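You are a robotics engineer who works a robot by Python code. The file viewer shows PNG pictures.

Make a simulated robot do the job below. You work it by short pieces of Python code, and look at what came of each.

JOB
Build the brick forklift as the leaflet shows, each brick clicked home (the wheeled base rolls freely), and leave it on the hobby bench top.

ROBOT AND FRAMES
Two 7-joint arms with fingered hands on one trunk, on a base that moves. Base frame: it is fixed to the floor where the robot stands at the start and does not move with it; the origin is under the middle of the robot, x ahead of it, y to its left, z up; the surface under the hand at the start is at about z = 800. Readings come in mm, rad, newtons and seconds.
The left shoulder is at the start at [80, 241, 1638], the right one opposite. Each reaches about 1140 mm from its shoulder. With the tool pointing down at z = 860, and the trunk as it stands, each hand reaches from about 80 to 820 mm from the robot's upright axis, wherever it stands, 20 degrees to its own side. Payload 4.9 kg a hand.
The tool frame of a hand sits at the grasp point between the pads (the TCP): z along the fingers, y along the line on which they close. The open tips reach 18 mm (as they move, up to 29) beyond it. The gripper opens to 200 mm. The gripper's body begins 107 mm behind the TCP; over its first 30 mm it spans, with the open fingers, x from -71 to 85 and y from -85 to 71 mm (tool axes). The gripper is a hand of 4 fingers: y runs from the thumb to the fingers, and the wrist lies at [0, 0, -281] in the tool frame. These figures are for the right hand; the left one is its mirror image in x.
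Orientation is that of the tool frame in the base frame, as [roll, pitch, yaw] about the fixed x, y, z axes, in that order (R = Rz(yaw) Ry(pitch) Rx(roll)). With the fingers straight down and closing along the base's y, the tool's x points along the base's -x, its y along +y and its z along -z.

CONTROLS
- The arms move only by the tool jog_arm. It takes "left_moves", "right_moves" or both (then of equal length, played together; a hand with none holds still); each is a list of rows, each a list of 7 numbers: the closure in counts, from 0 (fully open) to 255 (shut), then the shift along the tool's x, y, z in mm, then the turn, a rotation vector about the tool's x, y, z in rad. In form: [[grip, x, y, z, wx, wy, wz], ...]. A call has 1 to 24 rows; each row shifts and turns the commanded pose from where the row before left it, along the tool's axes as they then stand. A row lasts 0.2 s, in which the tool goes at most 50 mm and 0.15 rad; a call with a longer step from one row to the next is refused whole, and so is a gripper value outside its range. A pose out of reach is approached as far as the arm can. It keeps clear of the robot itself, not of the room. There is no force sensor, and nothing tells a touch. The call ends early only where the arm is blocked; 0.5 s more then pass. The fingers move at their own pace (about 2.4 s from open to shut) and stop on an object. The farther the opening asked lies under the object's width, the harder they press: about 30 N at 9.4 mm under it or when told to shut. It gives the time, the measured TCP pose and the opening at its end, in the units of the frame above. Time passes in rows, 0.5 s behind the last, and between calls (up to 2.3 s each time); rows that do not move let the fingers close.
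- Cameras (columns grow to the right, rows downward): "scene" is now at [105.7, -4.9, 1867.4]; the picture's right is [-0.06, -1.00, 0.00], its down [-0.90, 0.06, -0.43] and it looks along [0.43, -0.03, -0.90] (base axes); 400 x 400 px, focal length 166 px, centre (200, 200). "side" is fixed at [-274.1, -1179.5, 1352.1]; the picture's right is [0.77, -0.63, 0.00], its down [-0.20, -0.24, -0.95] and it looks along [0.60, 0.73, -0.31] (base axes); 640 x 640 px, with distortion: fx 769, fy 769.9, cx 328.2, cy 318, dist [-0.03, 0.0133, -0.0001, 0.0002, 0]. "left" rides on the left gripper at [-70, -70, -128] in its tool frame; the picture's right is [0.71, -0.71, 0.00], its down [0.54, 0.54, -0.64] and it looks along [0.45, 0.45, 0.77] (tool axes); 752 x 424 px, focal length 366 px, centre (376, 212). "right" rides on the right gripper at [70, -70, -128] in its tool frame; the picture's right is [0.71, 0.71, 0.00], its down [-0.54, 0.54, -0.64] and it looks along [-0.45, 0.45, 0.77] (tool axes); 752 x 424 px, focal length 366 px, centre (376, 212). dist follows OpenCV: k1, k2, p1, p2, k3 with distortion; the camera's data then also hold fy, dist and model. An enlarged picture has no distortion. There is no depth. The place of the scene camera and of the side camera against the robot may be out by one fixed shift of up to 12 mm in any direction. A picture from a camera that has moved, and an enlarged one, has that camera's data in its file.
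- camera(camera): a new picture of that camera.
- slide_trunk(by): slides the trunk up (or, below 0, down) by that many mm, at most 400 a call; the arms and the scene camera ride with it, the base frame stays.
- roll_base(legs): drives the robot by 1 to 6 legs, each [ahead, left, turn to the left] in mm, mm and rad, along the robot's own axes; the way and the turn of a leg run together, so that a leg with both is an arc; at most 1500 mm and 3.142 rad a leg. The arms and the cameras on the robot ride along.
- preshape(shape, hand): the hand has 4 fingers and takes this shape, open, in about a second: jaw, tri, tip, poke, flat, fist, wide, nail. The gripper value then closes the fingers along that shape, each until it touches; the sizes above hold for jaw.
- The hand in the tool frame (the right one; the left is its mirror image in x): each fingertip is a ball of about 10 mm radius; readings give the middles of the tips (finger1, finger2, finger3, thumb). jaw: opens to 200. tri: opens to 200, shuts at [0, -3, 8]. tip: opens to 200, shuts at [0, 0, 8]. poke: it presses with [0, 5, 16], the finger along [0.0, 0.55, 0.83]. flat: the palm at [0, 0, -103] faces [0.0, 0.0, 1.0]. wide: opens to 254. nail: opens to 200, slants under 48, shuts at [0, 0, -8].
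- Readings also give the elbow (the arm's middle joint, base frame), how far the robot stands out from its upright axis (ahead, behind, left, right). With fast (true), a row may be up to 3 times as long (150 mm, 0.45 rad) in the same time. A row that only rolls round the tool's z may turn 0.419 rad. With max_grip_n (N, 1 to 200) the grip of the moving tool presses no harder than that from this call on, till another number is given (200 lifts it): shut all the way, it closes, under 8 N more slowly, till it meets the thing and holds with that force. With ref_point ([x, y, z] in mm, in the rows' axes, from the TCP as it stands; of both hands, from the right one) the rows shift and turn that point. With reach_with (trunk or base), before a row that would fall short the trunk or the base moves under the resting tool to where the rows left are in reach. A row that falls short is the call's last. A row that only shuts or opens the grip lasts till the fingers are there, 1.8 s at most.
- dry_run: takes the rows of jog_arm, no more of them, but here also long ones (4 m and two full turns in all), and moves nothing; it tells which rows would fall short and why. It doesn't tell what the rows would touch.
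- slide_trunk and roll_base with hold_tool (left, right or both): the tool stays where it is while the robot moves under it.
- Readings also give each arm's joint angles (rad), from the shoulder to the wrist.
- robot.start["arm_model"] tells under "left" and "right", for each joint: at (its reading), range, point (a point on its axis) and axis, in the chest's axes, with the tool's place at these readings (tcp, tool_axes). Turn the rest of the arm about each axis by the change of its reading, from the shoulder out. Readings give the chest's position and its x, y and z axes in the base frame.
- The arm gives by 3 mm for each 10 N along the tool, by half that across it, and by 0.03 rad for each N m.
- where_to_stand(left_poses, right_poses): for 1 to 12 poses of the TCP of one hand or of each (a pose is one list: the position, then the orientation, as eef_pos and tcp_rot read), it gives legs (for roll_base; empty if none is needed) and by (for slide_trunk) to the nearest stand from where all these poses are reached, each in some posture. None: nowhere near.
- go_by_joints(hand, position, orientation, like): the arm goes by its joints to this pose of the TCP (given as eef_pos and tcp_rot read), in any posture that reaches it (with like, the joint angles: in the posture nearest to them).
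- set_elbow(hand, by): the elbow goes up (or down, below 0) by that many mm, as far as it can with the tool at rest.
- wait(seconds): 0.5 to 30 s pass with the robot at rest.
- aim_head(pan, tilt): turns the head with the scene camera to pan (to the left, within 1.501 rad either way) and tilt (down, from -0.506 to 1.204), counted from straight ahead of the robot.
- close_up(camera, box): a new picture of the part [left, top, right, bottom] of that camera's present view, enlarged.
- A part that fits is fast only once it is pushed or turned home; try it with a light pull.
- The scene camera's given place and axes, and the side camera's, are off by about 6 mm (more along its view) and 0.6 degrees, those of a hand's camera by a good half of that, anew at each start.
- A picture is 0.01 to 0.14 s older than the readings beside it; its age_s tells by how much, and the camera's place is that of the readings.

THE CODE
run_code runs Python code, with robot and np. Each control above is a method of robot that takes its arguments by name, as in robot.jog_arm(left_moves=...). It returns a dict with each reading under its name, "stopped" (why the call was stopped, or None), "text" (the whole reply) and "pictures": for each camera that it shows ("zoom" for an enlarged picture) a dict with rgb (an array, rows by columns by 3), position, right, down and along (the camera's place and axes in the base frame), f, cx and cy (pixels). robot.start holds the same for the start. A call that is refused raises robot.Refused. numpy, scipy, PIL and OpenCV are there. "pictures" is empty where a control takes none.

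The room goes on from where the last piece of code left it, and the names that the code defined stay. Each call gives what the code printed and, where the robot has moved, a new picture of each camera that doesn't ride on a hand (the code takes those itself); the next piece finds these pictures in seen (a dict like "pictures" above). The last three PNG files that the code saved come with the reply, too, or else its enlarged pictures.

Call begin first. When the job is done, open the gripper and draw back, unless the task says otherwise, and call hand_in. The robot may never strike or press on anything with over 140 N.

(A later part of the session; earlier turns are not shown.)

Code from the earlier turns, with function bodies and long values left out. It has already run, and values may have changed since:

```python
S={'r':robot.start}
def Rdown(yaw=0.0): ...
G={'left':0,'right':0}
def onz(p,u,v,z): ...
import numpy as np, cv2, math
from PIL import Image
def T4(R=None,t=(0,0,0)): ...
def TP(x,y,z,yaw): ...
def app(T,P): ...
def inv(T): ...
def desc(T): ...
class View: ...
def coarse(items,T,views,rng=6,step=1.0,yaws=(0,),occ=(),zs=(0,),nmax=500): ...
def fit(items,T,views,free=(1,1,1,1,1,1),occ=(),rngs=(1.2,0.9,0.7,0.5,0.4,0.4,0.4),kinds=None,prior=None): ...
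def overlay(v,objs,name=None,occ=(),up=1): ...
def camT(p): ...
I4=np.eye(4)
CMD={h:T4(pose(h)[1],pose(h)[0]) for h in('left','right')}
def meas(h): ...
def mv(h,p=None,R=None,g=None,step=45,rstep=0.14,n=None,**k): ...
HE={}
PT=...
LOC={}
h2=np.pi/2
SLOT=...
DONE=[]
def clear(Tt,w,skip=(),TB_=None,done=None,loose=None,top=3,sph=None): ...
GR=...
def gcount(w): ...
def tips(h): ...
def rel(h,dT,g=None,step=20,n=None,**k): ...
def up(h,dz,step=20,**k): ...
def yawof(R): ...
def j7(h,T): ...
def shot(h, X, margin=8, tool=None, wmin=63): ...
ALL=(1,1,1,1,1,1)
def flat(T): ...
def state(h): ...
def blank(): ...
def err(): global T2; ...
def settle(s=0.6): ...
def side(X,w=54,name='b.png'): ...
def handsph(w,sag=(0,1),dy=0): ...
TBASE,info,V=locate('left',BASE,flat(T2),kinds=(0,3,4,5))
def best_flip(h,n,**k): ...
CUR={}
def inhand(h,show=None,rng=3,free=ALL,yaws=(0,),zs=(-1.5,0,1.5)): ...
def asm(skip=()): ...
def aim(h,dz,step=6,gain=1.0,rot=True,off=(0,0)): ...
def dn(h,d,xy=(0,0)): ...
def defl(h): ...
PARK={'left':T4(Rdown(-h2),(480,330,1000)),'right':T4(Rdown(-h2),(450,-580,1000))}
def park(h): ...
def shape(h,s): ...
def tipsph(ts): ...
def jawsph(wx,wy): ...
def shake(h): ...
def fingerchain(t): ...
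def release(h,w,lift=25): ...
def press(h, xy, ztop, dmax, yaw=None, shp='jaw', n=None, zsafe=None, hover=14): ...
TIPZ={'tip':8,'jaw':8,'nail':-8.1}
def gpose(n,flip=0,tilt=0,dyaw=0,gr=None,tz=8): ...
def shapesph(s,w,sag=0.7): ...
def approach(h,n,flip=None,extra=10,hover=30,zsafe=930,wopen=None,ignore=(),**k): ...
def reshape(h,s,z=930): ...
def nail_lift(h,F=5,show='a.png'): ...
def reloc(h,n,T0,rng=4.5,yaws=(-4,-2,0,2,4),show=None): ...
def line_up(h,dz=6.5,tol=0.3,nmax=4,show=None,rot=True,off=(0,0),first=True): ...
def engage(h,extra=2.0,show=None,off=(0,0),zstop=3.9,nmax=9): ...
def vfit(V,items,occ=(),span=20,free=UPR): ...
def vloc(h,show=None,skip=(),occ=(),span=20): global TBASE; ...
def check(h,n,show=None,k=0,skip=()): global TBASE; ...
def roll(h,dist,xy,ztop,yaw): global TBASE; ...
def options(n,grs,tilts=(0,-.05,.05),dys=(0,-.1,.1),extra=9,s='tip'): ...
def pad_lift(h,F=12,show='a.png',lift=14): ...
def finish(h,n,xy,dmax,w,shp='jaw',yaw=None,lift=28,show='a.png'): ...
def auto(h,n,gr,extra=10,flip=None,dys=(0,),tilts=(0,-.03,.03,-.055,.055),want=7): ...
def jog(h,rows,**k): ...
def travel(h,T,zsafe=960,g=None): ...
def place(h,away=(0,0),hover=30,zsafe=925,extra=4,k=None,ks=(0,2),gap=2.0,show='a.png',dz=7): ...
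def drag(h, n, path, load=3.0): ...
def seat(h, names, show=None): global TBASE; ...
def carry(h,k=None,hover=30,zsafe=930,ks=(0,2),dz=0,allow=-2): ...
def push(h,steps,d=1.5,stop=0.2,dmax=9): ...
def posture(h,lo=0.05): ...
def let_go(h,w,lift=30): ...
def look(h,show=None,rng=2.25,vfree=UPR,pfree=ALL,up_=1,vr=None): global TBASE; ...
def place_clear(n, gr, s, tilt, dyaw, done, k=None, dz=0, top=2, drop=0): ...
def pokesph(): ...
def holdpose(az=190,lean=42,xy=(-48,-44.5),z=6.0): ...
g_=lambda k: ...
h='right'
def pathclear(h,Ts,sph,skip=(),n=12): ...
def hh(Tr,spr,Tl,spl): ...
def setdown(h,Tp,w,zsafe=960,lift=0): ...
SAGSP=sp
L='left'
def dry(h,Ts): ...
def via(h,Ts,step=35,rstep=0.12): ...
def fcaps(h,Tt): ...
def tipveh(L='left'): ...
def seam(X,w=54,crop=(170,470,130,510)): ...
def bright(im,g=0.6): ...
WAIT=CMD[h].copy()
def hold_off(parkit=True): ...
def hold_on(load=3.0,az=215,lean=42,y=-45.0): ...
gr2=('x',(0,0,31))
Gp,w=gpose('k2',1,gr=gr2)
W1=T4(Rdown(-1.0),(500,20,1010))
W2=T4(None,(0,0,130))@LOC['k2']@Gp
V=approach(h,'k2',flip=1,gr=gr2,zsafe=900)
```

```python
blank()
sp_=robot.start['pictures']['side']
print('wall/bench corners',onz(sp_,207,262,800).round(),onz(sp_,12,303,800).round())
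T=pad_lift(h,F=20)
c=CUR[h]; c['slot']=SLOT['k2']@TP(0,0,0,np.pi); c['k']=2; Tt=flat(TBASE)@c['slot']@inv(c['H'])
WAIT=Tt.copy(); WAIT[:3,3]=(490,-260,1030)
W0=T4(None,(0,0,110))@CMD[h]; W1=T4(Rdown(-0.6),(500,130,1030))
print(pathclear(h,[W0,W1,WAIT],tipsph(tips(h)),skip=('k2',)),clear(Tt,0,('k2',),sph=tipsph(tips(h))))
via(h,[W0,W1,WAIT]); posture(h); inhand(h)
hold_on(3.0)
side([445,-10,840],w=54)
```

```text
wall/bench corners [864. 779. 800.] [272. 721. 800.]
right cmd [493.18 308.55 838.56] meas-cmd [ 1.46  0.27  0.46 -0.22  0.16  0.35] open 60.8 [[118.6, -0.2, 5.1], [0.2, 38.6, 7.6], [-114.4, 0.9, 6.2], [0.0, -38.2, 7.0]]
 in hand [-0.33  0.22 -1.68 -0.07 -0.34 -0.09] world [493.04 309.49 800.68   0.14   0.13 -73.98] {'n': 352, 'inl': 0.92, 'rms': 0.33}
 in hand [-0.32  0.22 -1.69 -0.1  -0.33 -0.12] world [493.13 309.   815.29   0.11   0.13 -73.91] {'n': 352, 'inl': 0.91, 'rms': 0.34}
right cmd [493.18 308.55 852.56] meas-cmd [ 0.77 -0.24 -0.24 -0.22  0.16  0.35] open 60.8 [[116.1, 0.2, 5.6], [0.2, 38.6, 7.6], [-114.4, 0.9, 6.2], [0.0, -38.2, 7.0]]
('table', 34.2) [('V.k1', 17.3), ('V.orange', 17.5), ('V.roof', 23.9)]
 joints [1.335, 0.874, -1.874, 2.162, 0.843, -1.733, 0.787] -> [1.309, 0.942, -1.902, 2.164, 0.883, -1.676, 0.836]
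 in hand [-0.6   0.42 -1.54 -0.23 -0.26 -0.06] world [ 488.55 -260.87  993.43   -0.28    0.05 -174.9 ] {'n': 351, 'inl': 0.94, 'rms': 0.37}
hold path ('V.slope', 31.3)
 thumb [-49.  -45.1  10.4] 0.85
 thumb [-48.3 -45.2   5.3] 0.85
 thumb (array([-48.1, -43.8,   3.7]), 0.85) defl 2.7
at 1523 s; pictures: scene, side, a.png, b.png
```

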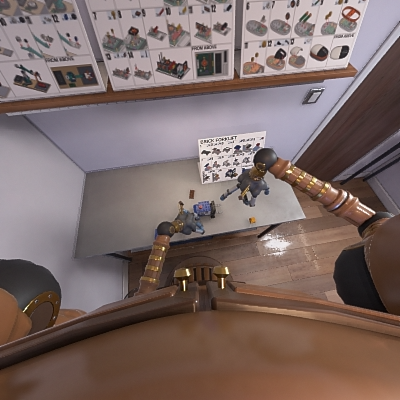

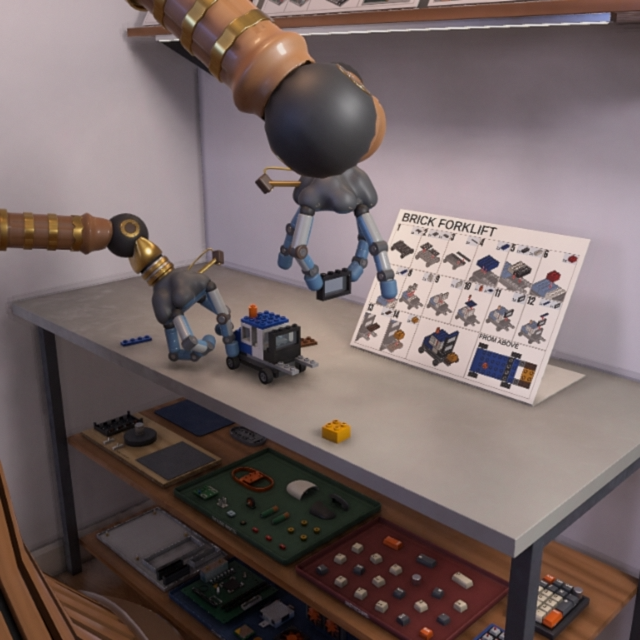

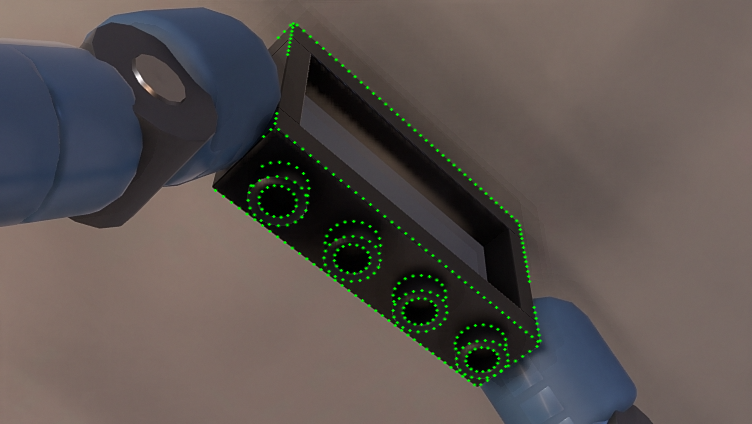

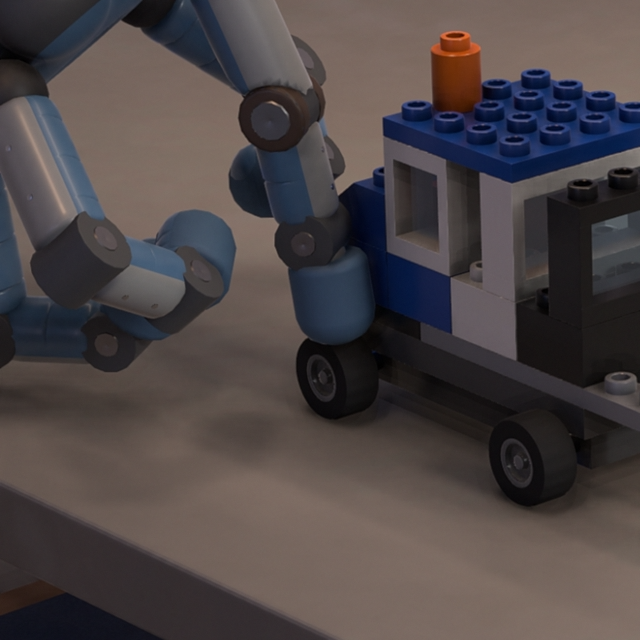

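```python
blank()
PARK[L]=T4(Rdown(0.88),(480,560,970))
Tt=flat(TBASE)@c['slot']@inv(c['H'])
camL=app(meas(L),HE['left'][:3,3]); P_,R_,K_=tipsph(tips(h))
for dz in (0,25): print('hands',hh(T4(None,(0,0,dz))@Tt,tipsph(tips(h)),meas(L),pokesph()),'to left camera',(np.linalg.norm(app(T4(None,(0,0,dz))@Tt,P_)-camL,axis=1)-R_).min().round())
Ta=T4(None,(0,-50,70))@Tt; Tb_=T4(None,(0,0,25))@Tt
print(pathclear(h,[Ta,Tb_],tipsph(tips(h)),skip=('k2',))); dry(h,[Ta,Tb_,Tt])
via(h,[Ta,Tb_],step=25)
E=look(h,show='a.png',rng=3.75,vr=6)
aim(h,14); look(h)
line_up(h,7,tol=0.4,nmax=4,first=False,show='a.png')
side([490,-100,900],w=54)
```

```text
hands 30.7 to left camera 64.0
hands 36.5 to left camera 53.0
('V.orange', 30.6)
every row is in reach
right fingertips at the last pose, as now bent (base frame): [[486.0, 7.0, 928.0], [534.0, -106.0, 926.0], [505.0, -224.0, 927.0], [458.0, -112.0, 926.0]]
 off [-1.01 -2.05 25.2   0.18  0.17 -0.61] | veh [492.49 -54.19 832.03 -84.81] 0.94 0.95 1420
 off [ 0.39  0.63 14.16 -0.35 -0.22  0.23] | veh [492.48 -54.37 831.59 -84.74] 0.93 0.94 1336
 off [-0.58  0.18  6.27  0.11  0.32 -0.25] | veh [492.67 -53.53 832.17 -84.77] 0.94 0.95 1280
 off [ 1.28  0.81  7.07  0.04 -0.24  0.23] | veh [492.27 -53.06 832.34 -84.74] 0.94 0.94 1284
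 off [ 0.2  -0.27  6.75 -0.02 -0.24  0.22] | veh [491.93 -53.11 832.11 -84.73] 0.94 0.95 1283
at 1533 s; pictures: scene, side, a.png, b.png
```

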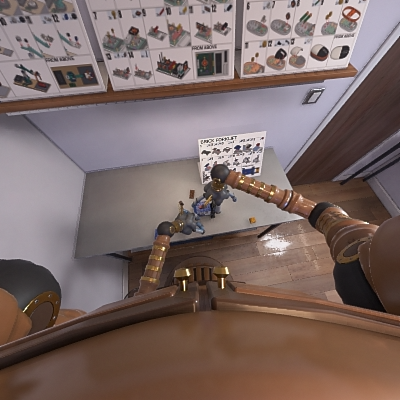

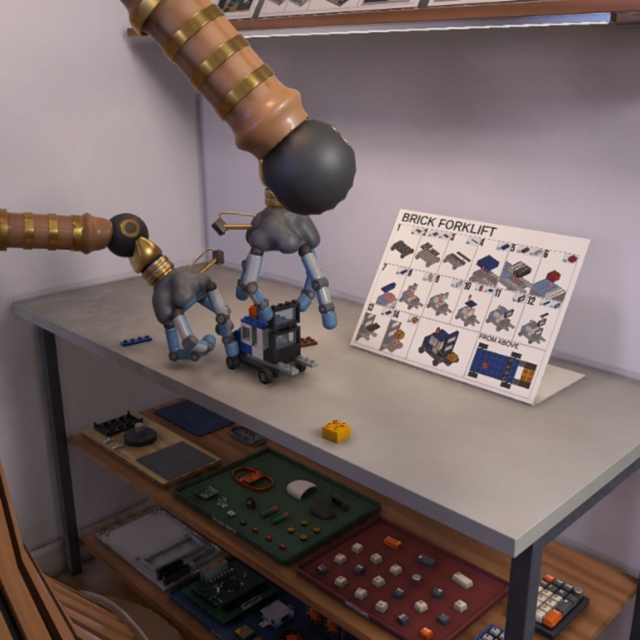

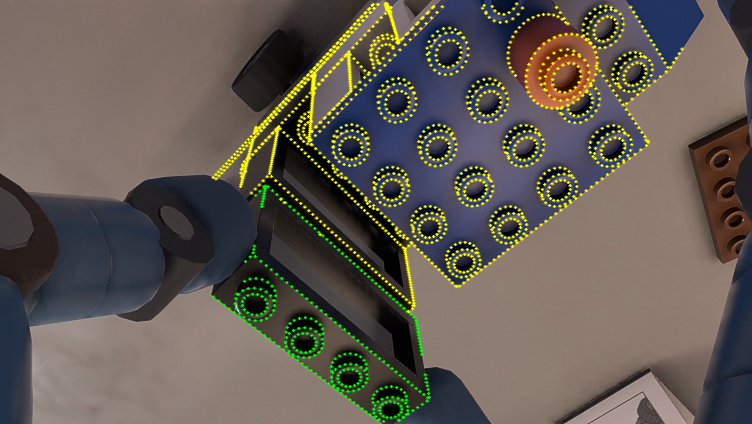

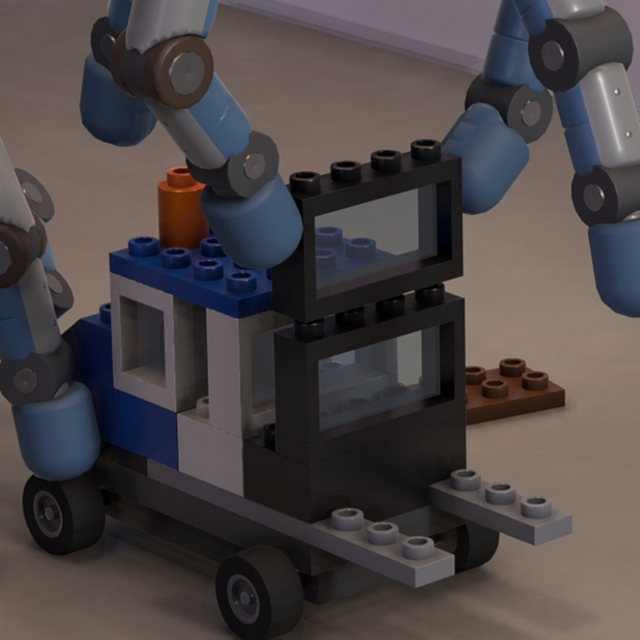

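```python
blank()
E=engage(h,1.5,'a.png'); state(h)
Image.fromarray(bright(side([490,-100,900],w=54,name=None)['rgb'])).save('b.png')
```

```text
off [ 0.72 -0.43  6.16  0.02 -0.27  0.22] | veh [492.15 -53.73 831.9  -84.74] 0.94 0.95 1289
 off [-0.56  0.41  5.66 -0.02 -0.29  0.23] | veh [492.32 -53.94 831.55 -84.73] 0.95 0.95 1275
 off [-0.02  0.22  5.06  0.01 -0.26  0.23] | veh [492.4  -53.6  832.09 -84.74] 0.95 0.94 1275
 off [-0.29 -0.86  3.98  0.01 -0.17  0.28] | veh [492.59 -53.01 832.08 -84.77] 0.94 0.94 1291
 off [ 0.11  0.16  3.3   0.05 -0.22 -0.06] | veh [492.12 -54.31 832.9  -84.8 ] 0.95 0.94 1282
 off [ 0.36  0.17  3.09  0.01 -1.31 -0.1 ] | veh [492.38 -53.8  832.82 -84.73] 0.96 0.95 1277
right cmd [ 496.28 -109.46  935.12] meas-cmd [-0.31  0.79 -1.28  0.05 -0.09 -0.27] open 61.0 [[116.1, 0.2, 5.6], [0.2, 38.6, 7.6], [-114.4, 0.9, 6.2], [0.0, -38.2, 7.0]]
at 1541 s; pictures: scene, side, a.png, b.png
```

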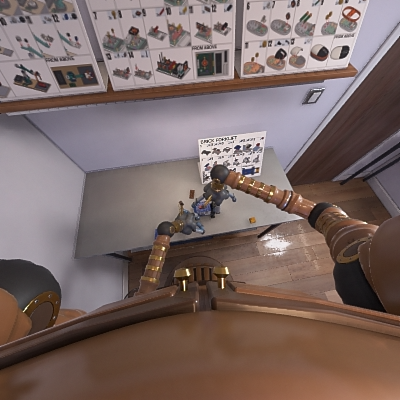

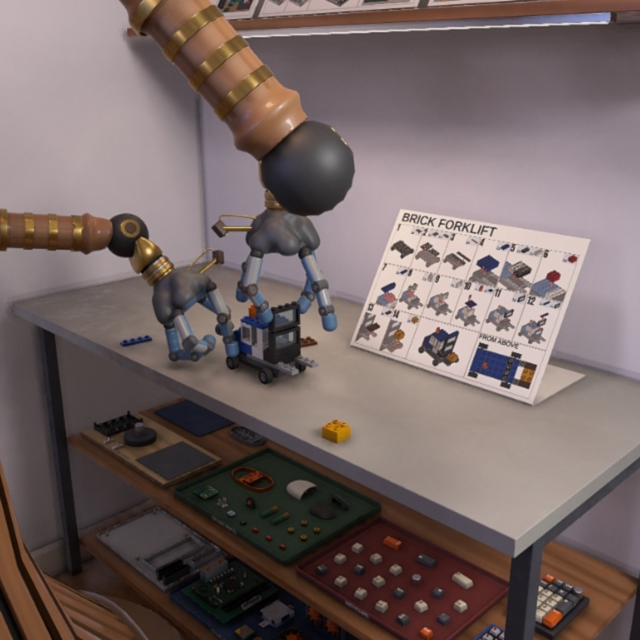

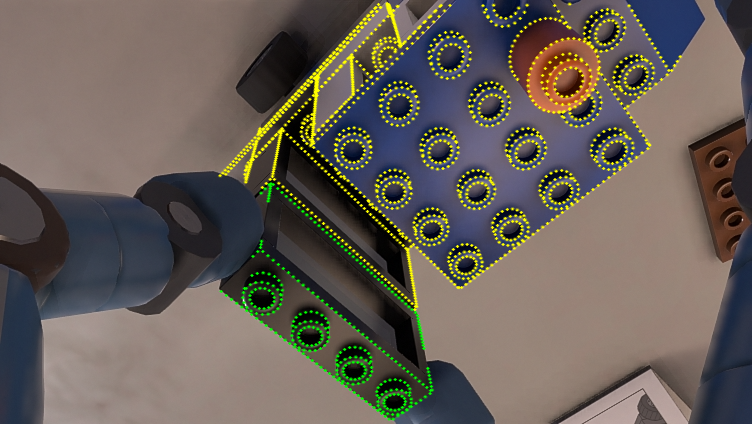

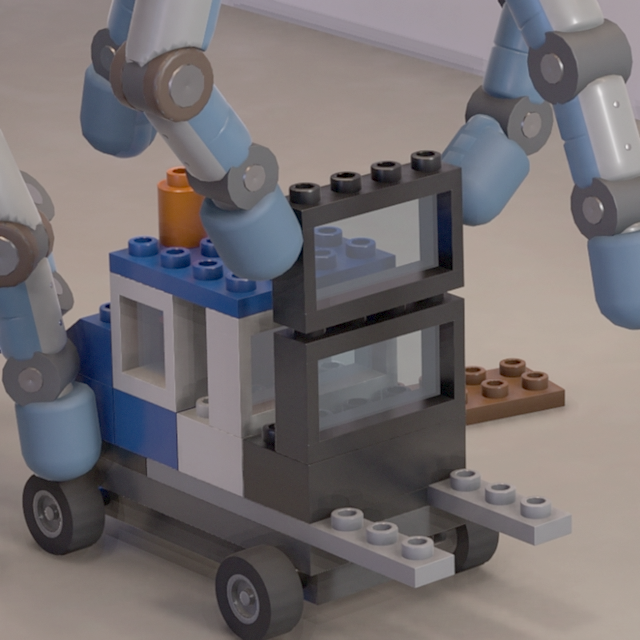

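```python
blank()
for k in range(10):
    d=desc(c['E']); ex=np.clip(-np.radians(d[4])*30*0.5,-0.5,0.5) if abs(d[4])>0.8 else 0
    dn(h,1.5,(ex,0)); E=look(h,vfree=ALL); d=desc(E); print('   defl',round(defl(h),1))
    if defl(h)>8 or abs(d[4])>3.5 or np.abs(d[:2]).max()>1.5: break
state(h); state(L)
Image.fromarray(bright(side([490,-100,900],w=54,name=None)['rgb'])).save('b.png')
```

```text
off [ 0.21  0.18  2.94  0.07 -0.34 -0.  ] | veh [492.28 -53.28 832.91  -0.08   0.15 -84.79] 0.94 0.94 1272
   defl 2.4
 off [0.19 0.19 2.76 0.18 0.4  0.04] | veh [492.01 -53.47 832.17  -0.1    0.2  -84.79] 0.94 0.94 1271
   defl 2.6
 off [-0.3  -0.32  1.   -0.08  1.13 -0.21] | veh [492.42 -54.38 831.94  -0.09   0.21 -84.78] 0.94 0.95 1264
   defl 3.1
 off [ 0.28  0.29 -0.17  0.08 -0.12 -0.07] | veh [492.5  -54.78 832.42  -0.08   0.13 -84.75] 0.94 0.94 1272
   defl 3.8
 off [ 0.35  0.44 -0.39  0.02 -0.02 -0.03] | veh [492.5  -54.46 832.39  -0.06   0.11 -84.76] 0.94 0.95 1270
   defl 5.0
 off [ 0.34  0.47 -0.42  0.02 -0.04 -0.04] | veh [492.2  -53.21 832.71  -0.07   0.17 -84.74] 0.94 0.95 1275
   defl 6.1
 off [ 0.38  0.48 -0.45  0.04 -0.01 -0.04] | veh [492.43 -53.34 832.63  -0.     0.15 -84.72] 0.94 0.95 1273
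   defl 7.3
 off [ 0.38  0.47 -0.4  -0.   -0.02 -0.04] | veh [492.34 -53.12 832.74   0.     0.2  -84.71] 0.93 0.95 1272
   defl 8.6
right cmd [ 496.28 -109.48  923.12] meas-cmd [-0.13  1.21 -8.58 -0.07  0.19 -0.1 ] open 61.4 [[116.1, 0.2, 5.6], [0.5, 37.9, 6.0], [-114.4, 0.9, 6.2], [0.0, -38.2, 7.0]]
left cmd [441.76  -6.54 837.34] meas-cmd [ 0.1  -1.33 -4.25  0.43  0.09 -0.02] open 0.2 [[-34.3, 0.2, -38.9], [0.3, 34.2, -37.8], [33.8, 0.2, -39.3], [0.2, -0.2, 8.6]]
at 1551 s; pictures: scene, side, a.png, b.png
```

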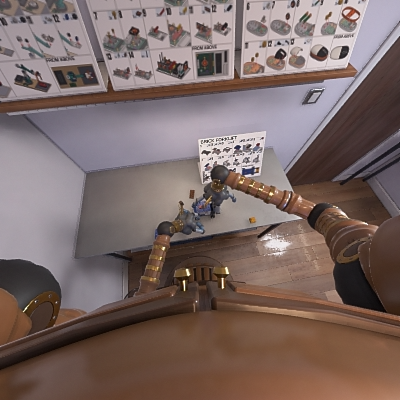

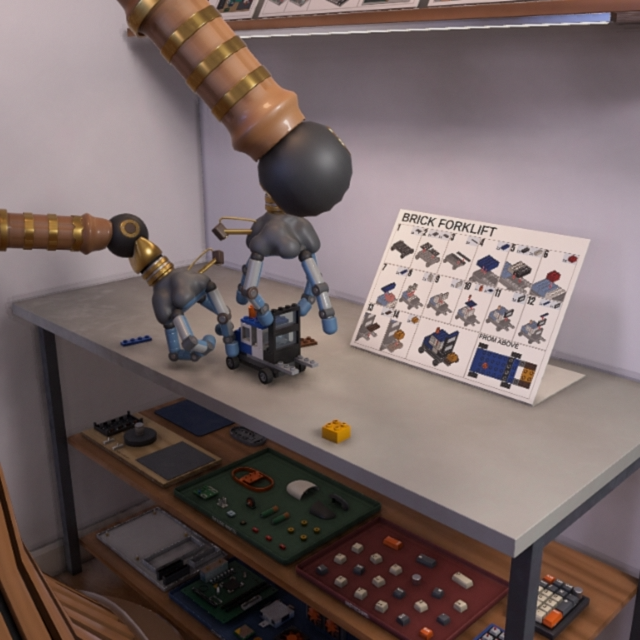

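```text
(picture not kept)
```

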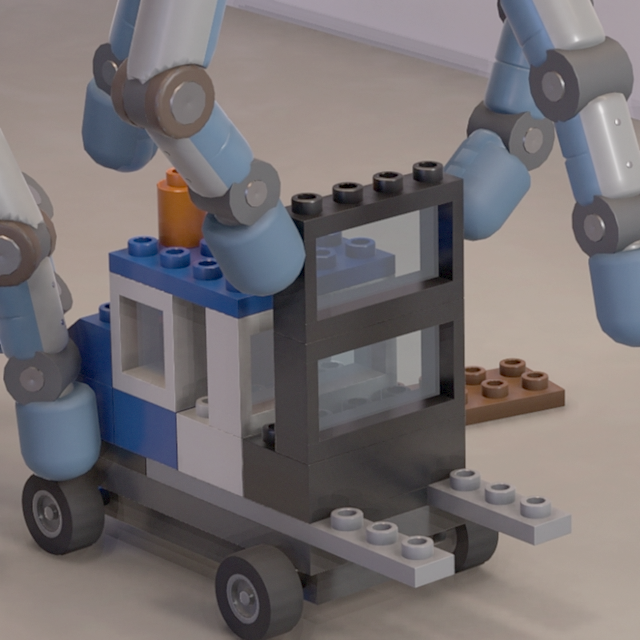

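```python
blank()
let_go(h,78,lift=2); DONE.append('k2')
via(h,[T4(None,(0,-14,12))@CMD[h],T4(None,(0,-22,38))@CMD[h]],step=10)
seat(h,['k2','k1','roof'],show='a.png')
WAIT=CMD[h].copy(); WAIT[:3,3]=(490,-260,1040)
via(h,[T4(None,(0,-45,35))@CMD[h],WAIT]); hold_off()
side([490,-60,880],w=70)
```

```text
seat [('k2', -0.18, 0.21, 0.96), ('k1', -4.99, -3.8, 0.87), ('roof', -0.1, 0.06, 0.97)] | veh [492.19 -53.84 832.93  -0.06   0.15 -84.82] 0.85
at 1572 s; pictures: scene, side, a.png, b.png
```

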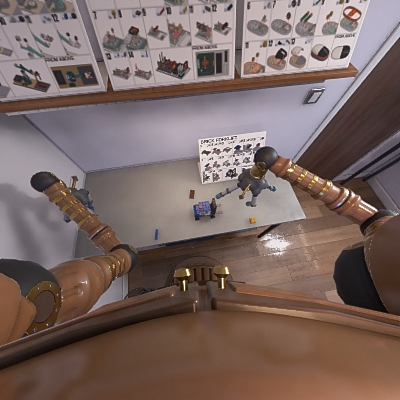

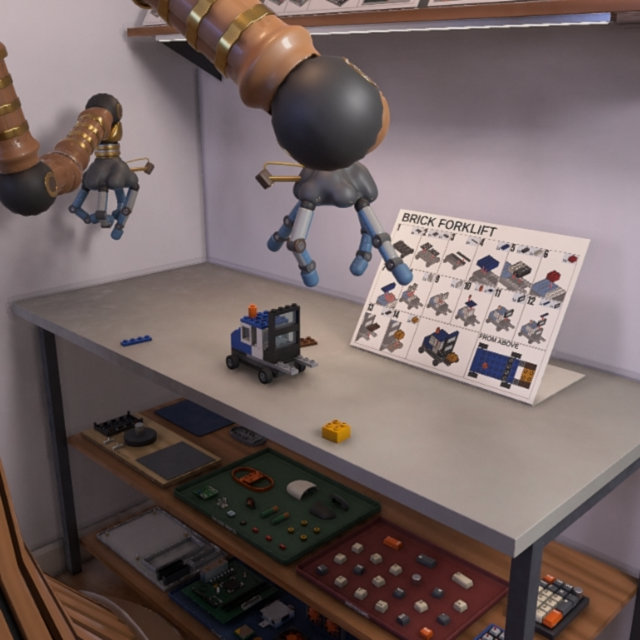

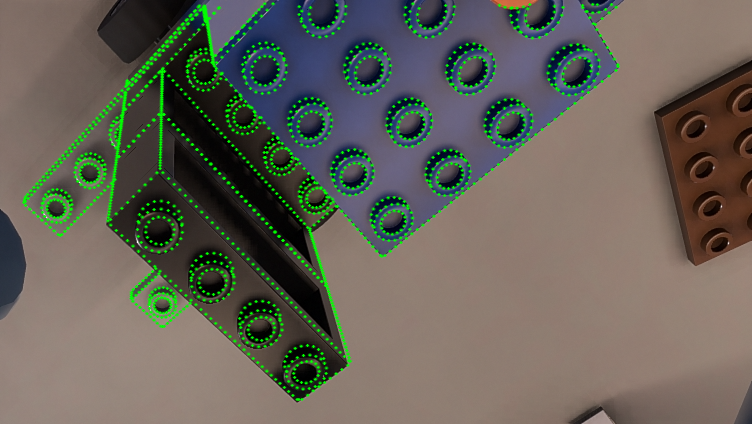

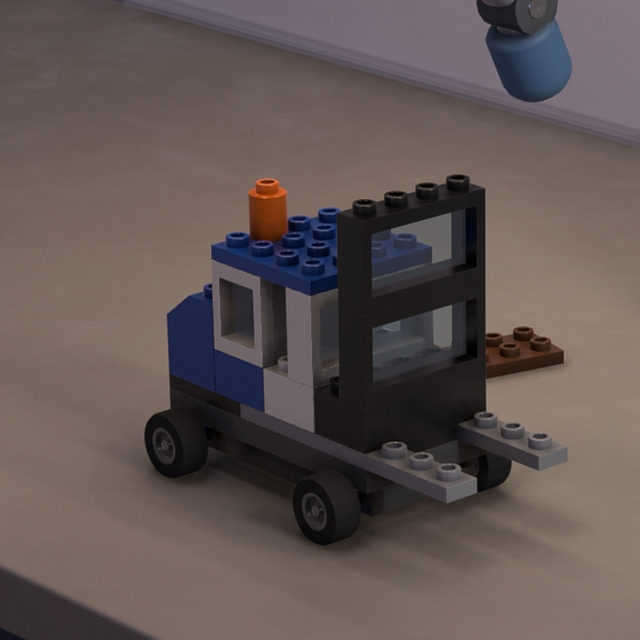

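```python
blank()
print(GR.get('p14'),GR.get('g1'))
reshape(h,'nail',1000)
gr3=('y',(0,0,9.9))
for f in (0,1):
    Gp,w=gpose('p14',f,gr=gr3,tz=TIPZ['nail']); print(f,w,'pick j7',round(j7(h,LOC['p14']@Gp),2),[round(j7(h,TBASE@SLOT['p14']@TP(0,0,0,k*h2)@Gp),2) for k in(0,2)], np.degrees(yawof((LOC['p14']@Gp)[:3,:3])).round())
f=best_flip(h,'p14',gr=gr3,tz=TIPZ['nail']); Gp,w=gpose('p14',f,gr=gr3,tz=TIPZ['nail'])
W1=T4(Rdown(-0.6),(470,20,1030)); W2=T4(None,(0,0,170))@LOC['p14']@Gp
dry(h,[W1,W2,LOC['p14']@Gp]); print(pathclear(h,[W1,W2],shapesph('nail',26)))
G[h]=gcount(26); via(h,[W1,W2]); print(S['r']['right_joint angles'],S['r']['right_elbow'])
V=approach(h,'p14',flip=f,gr=gr3,zsafe=900,ignore=('table',))
overlay(V,[([(PT['p14'],I4)],V.tool@CUR[h]['H'])],'a.png'); state(h); side(LOC['p14'][:3,3],w=54)
```

```text
('y', (0, 0, 10.3)) ('y', (32, 0, 10.3))
0 15.52 pick j7 -2.63 [1.35, -1.79] 178.0
1 15.52 pick j7 0.51 [-1.79, 1.35] -2.0
every row is in reach
right fingertips at the last pose, as now bent (base frame): [[224.0, 246.0, 815.0], [374.0, 350.0, 793.0], [514.0, 236.0, 813.0], [366.0, 132.0, 794.0]]
('V.k2', 93.6)
[-0.086, 0.92, -1.681, 1.663, 0.913, -1.538, 0.258] [427.6, -168.1, 1290.7]
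p14 flip 1 j7 0.51 clear [('wheel', 168.0), ('V.bl2', 171.2), ('V.slope', 171.4)]
 seen [370.19 241.93 800.24   0.     0.   178.44] {'n': 196, 'inl': 0.92, 'rms': 0.48}
 err [-0.26  0.69  0.98 -0.29 -0.05  0.17] {'n': 323, 'inl': 0.95, 'rms': 0.47}
right cmd [369.94 241.26 799.95] meas-cmd [-0.77 -1.05 -3.25  0.14 -0.33  0.05] open 25.7 [[143.9, 0.5, -10.2], [-0.3, 21.7, -7.8], [-145.5, 0.8, -13.0], [0.8, -22.4, -7.8]]
at 1585 s; pictures: scene, side, a.png, b.png
```

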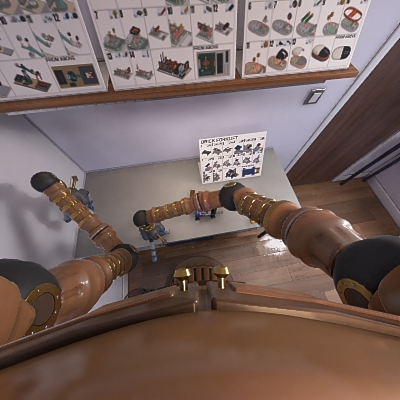

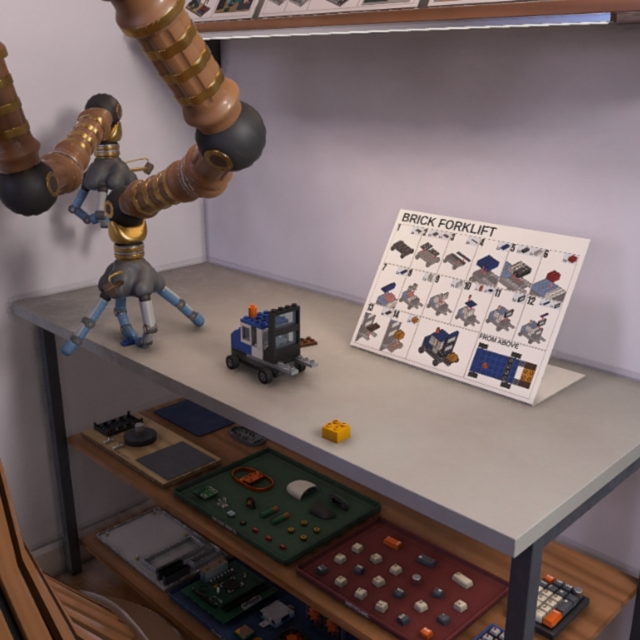

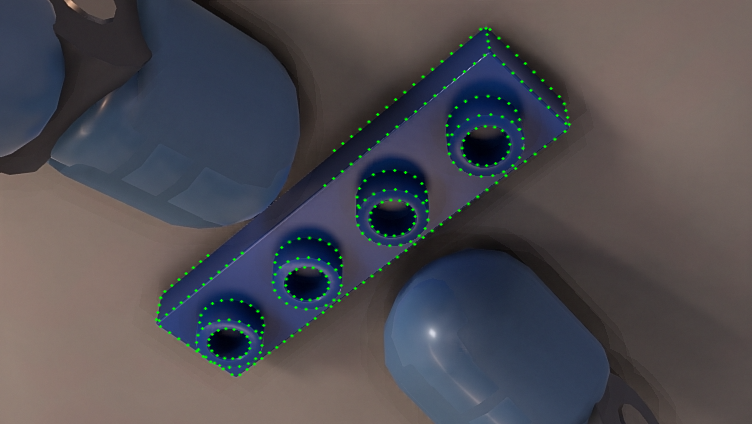

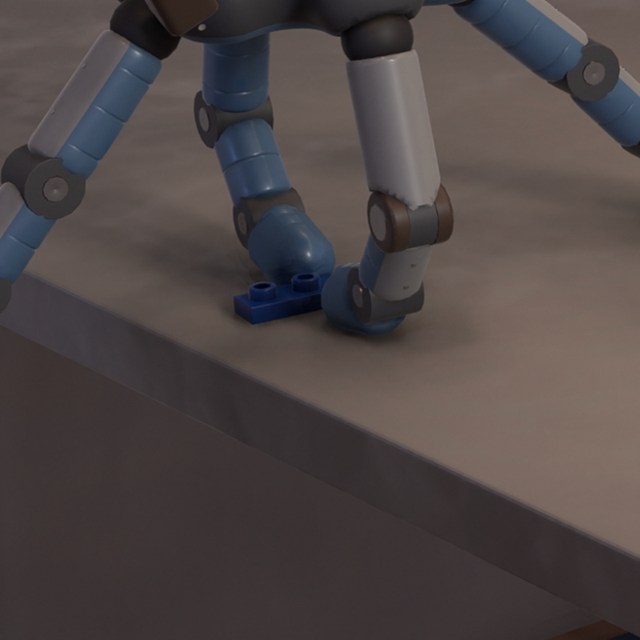

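```python
blank()
up(h,1.5,step=1); settle(); state(h)
T=nail_lift(h); side(LOC['p14'][:3,3]+[0,0,10],w=54)
```

```text
right cmd [369.94 241.26 801.45] meas-cmd [-0.78 -1.04 -1.75  0.14 -0.33  0.05] open 25.7 [[143.9, 0.5, -10.2], [-0.3, 21.7, -7.8], [-145.5, 0.8, -13.0], [0.8, -22.4, -7.8]]
 in hand [-0.3   0.13  3.09 -0.25  0.43 -0.17] world [371.24 241.3  799.33   0.01   0.23 178.81] {'n': 238, 'inl': 0.92, 'rms': 0.47}
 in hand [-0.3   0.15  3.09 -0.2   0.38 -0.14] world [370.38 242.59 804.2    0.05  -0.05 178.74] {'n': 238, 'inl': 0.95, 'rms': 0.45}
right cmd [369.94 241.26 815.45] meas-cmd [-0.27 -0.55 -0.85  0.08 -0.15  0.11] open 9.5 [[120.8, -0.5, 2.9], [-0.2, 14.5, -8.3], [-122.3, 0.2, 3.0], [0.0, -14.7, -8.4]]
 in hand [-0.3   0.13  3.09 -0.09  0.37 -0.15] world [371.25 241.55 811.53   0.17  -0.48 178.71] {'n': 238, 'inl': 0.94, 'rms': 0.47}
at 1593 s; pictures: scene, side, a.png, b.png
```

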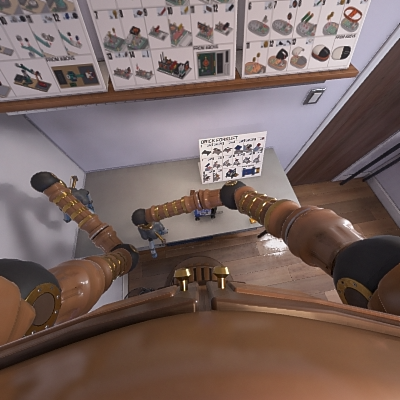

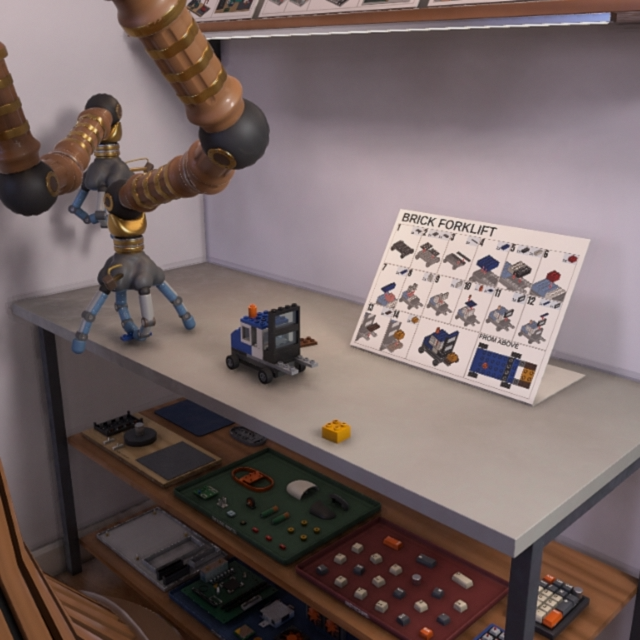

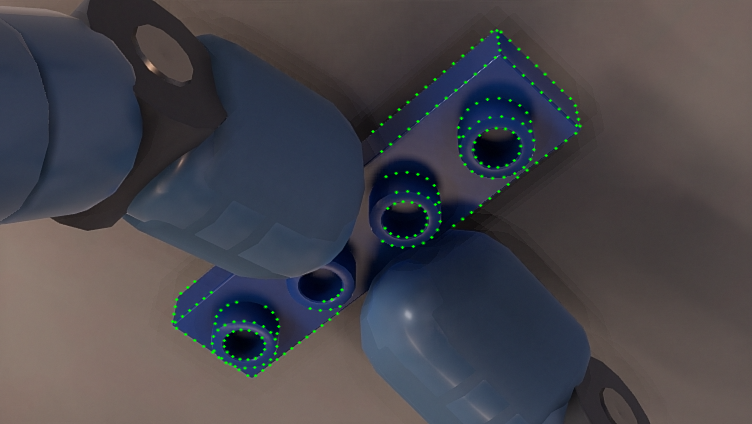

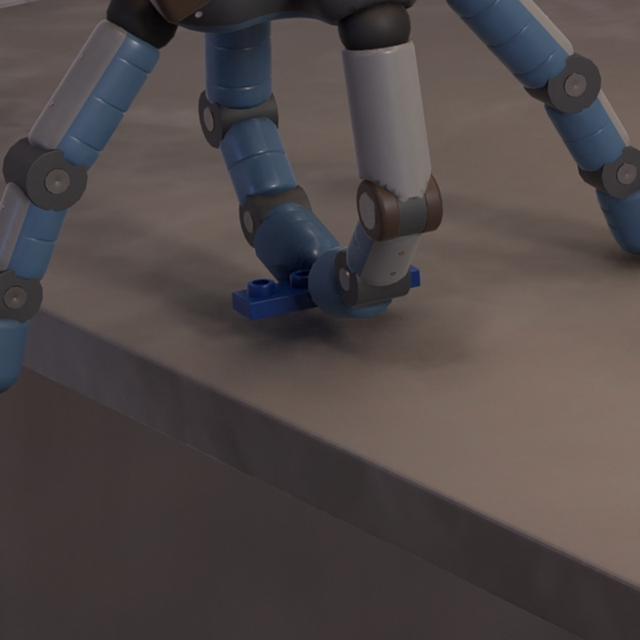

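```python
blank()
up(h,10,step=3); mv(h,CMD[h][:3,3]+[60,0,0],step=12); settle(); inhand(h)
shake(h); settle(1); inhand(h,'a.png'); state(h)
```

```text
 in hand [-0.49  0.31  3.4  -0.17  0.26 -0.07] world [429.92 241.01 822.45   0.1   -0.34 178.66] {'n': 238, 'inl': 0.89, 'rms': 0.51}
 in hand [-0.53  0.37  3.47 -0.24  0.25 -0.04] world [431.13 241.8  823.14   0.04  -0.32 178.61] {'n': 238, 'inl': 0.87, 'rms': 0.52}
right cmd [429.94 241.26 825.45] meas-cmd [ 0.12 -1.17 -2.85  0.08 -0.15  0.11] open 9.5 [[120.8, -0.5, 2.9], [-0.2, 14.5, -8.3], [-121.3, -0.5, 3.9], [0.0, -14.7, -8.4]]
at 1600 s; pictures: scene, side, a.png
```

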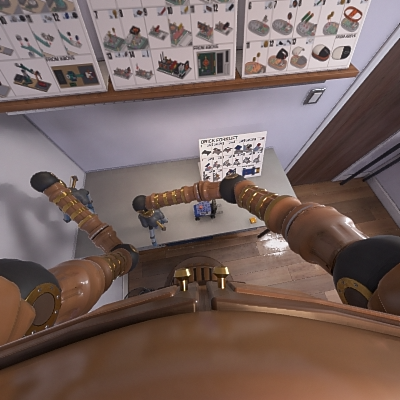

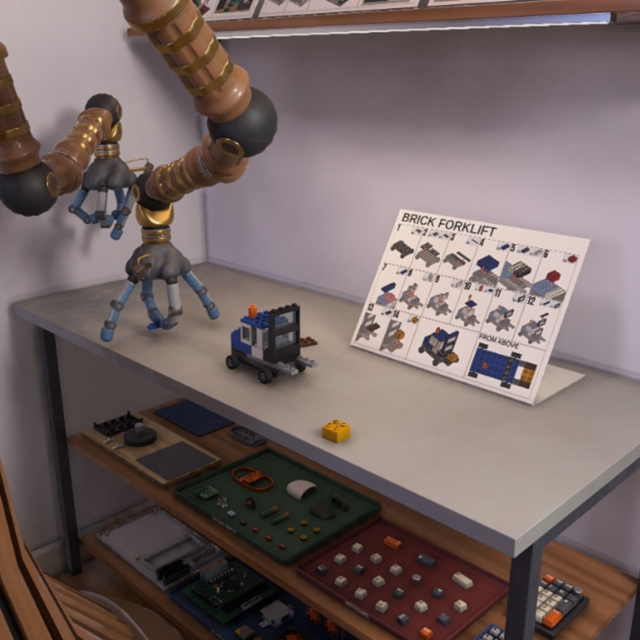

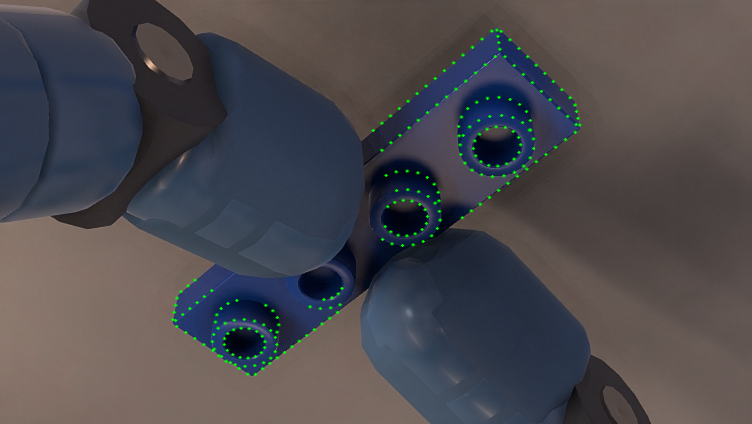

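```python
blank()
c=CUR[h]; c['k']=2; c['slot']=SLOT['p14']@TP(0,0,0,np.pi); Tt=flat(TBASE)@c['slot']@inv(c['H']); print(desc(Tt),j7(h,Tt))
WAIT=Tt.copy(); WAIT[:3,3]=(495,-200,1010)
W0=T4(None,(30,0,180))@CMD[h]
print(pathclear(h,[W0,WAIT],tipsph(tips(h)),skip=('p14',)),clear(Tt,0,('p14',),sph=tipsph(tips(h))))
via(h,[W0,WAIT],step=22); posture(h); inhand(h,'a.png')
hold_on(3.5)
print('hands',hh(Tt,tipsph(tips(h)),meas(L),pokesph()))
side([480,-60,900],w=90)
```

```text
[ 496.83 -110.17  940.37 -179.76    0.25 -174.95] 1.3547513829830349
('table', 9.0) [('V.k2', 4.8), ('V.roof', 33.4), ('V.orange', 33.7)]
 joints [0.997, 1.229, -2.063, 2.115, 1.007, -1.367, -0.391] -> [1.082, 1.066, -1.983, 2.115, 0.927, -1.525, -0.497]
 in hand [-0.65  0.32  3.95 -0.92 -1.09 -0.33] world [ 494.24 -199.42 1005.66   -0.53    1.09 -174.82] {'n': 236, 'inl': 0.94, 'rms': 0.48}
hold path ('V.slope', 31.3)
 thumb [-47.9 -44.   10.6] 0.85
 thumb [-48.3 -45.3   5.7] 0.85
 thumb (array([-47.7, -44.3,   4.1]), 0.85) defl 4.2
hands 70.7
at 1622 s; pictures: scene, side, a.png, b.png
```

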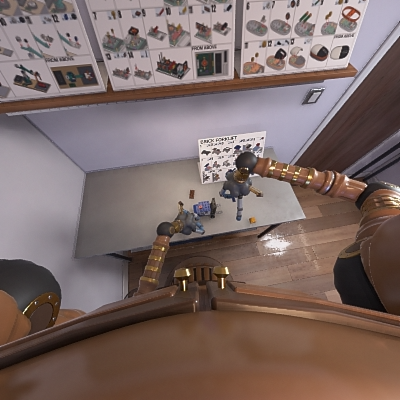

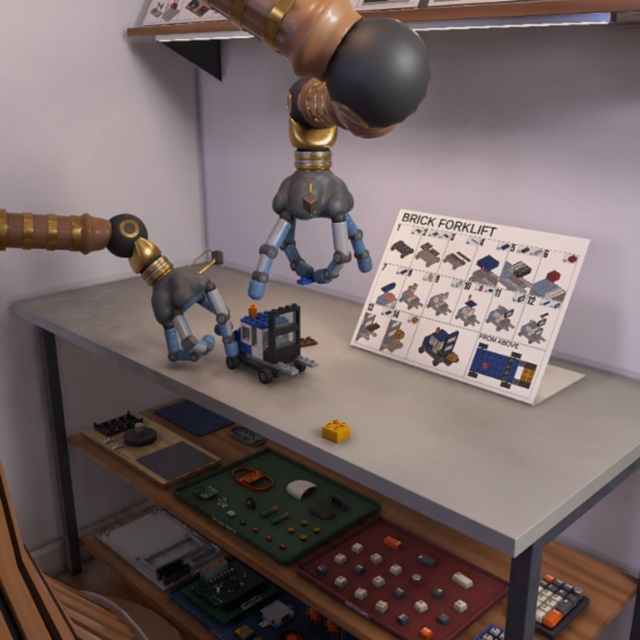

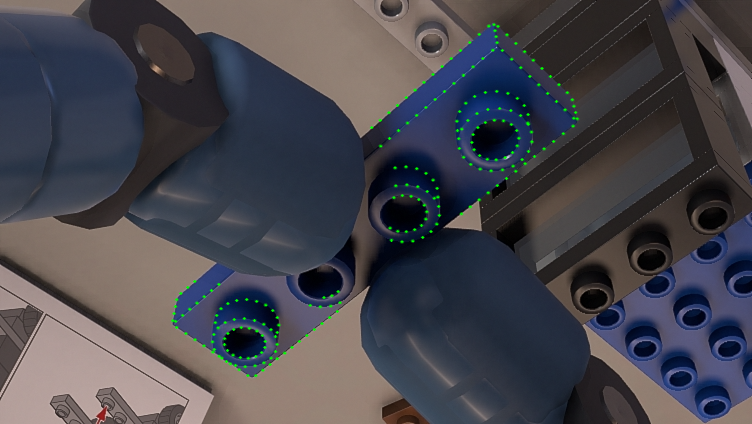

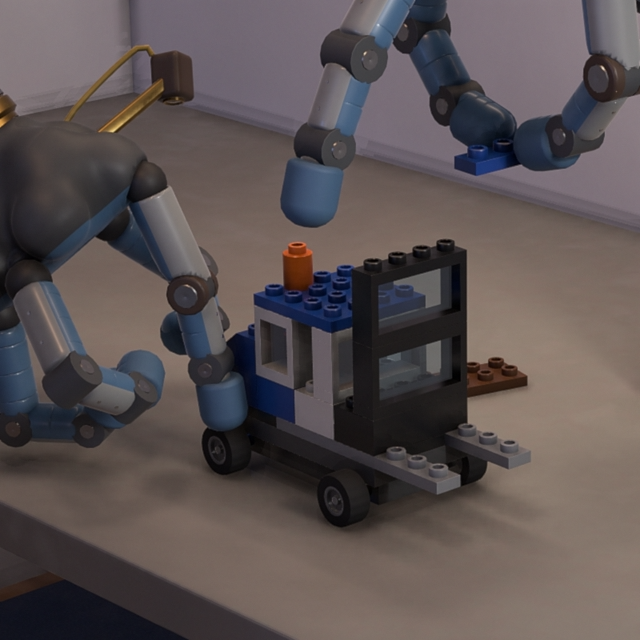

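```python
blank()
inhand(h)
Tt=flat(TBASE)@c['slot']@inv(c['H'])
via(h,[T4(None,(0,-25,40))@Tt,T4(None,(0,0,20))@Tt],step=18)
E=look(h,show='a.png',rng=3.75,vr=6)
aim(h,11); look(h)
line_up(h,6.5,tol=0.4,nmax=3,first=False,show='a.png')
Image.fromarray(bright(side([495,-105,925],w=54,name=None)['rgb'])).save('b.png')
```

```text
in hand [-0.63  0.45  3.92 -1.73 -0.75  0.09] world [ 494.23 -200.41 1005.52   -1.37    0.75 -175.28] {'n': 240, 'inl': 0.95, 'rms': 0.48}
 off [ 0.82 -0.22 20.44  0.13  0.54 -0.19] | veh [492.75 -52.53 832.59 -84.92] 0.91 0.88 1499
 off [-0.62  0.1  11.45  0.01  0.07 -0.17] | veh [492.7  -52.51 832.19 -84.9 ] 0.92 0.89 1455
 off [-0.15 -0.32  6.34 -0.15 -4.33  0.18] | veh [492.58 -52.39 832.72 -85.02] 0.92 0.9 1374
at 1628 s; pictures: scene, side, a.png, b.png
```

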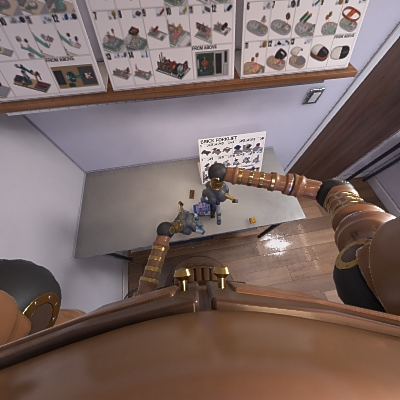

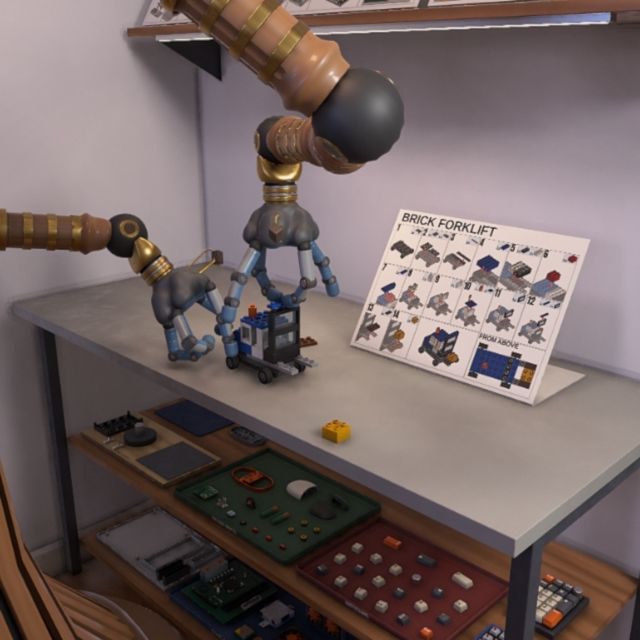

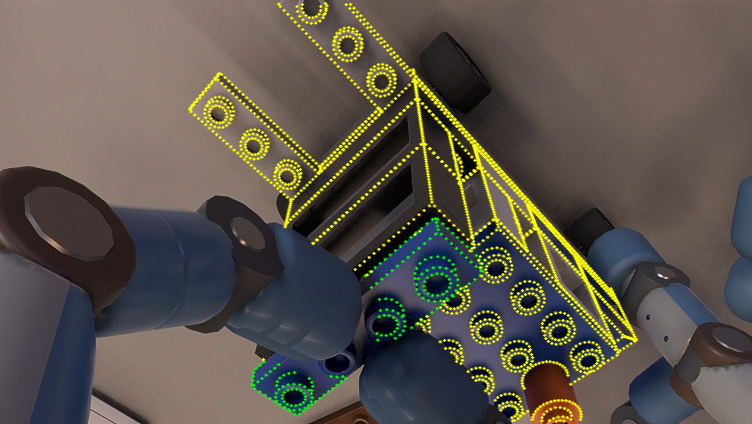

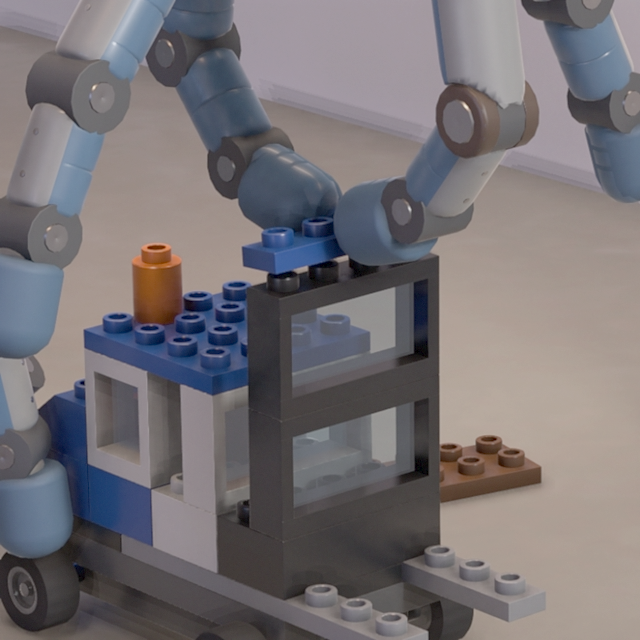

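```python
blank()
E=look(h,rng=3); V,T=inhand(h,'a.png'); state(h)
def sideview(X,w=54):
    z=side(X,w=w,name=None); return View(z,camT(z))
Vs=sideview([495,-105,925])
Tb_s,info=fit(asm(),coarse(asm(),flat(TBASE),[Vs],rng=12,step=1.0,zs=range(-14,15,2)),[Vs],ALL,kinds=(0,1,3,4)); print(desc(Tb_s),info)
Trel=inv(TBASE)@c['T']
Vs.rgb=bright(Vs.rgb); im=overlay(Vs,[([(PT['p14'],I4)],Tb_s@Trel),(asm(),Tb_s)],None,up=3); Image.fromarray(im[500:1100,600:1500]).save('b.png')
```

```text
off [-0.14 -0.34  6.37 -0.16 -4.26  0.19] | veh [492.6  -52.37 832.7  -85.02] 0.92 0.89 1380
 in hand [-0.54  0.9   3.66  2.2  -0.56  0.01] world [ 497.08 -108.08  941.52    4.36   -0.2  -174.83] {'n': 230, 'inl': 0.95, 'rms': 0.44}
right cmd [ 496.46 -109.96  946.39] meas-cmd [ 0.21  0.56 -0.53 -0.09 -0.09  0.06] open 9.4 [[120.8, -0.5, 2.9], [-0.1, 15.1, -8.5], [-120.8, 0.5, 3.6], [-0.3, -12.5, -7.5]]
[492.31 -58.92 839.79  -0.14   0.17 -85.43] {'n': 1871, 'inl': 0.82, 'rms': 0.49}
at 1628 s; pictures: a.png, b.png
```

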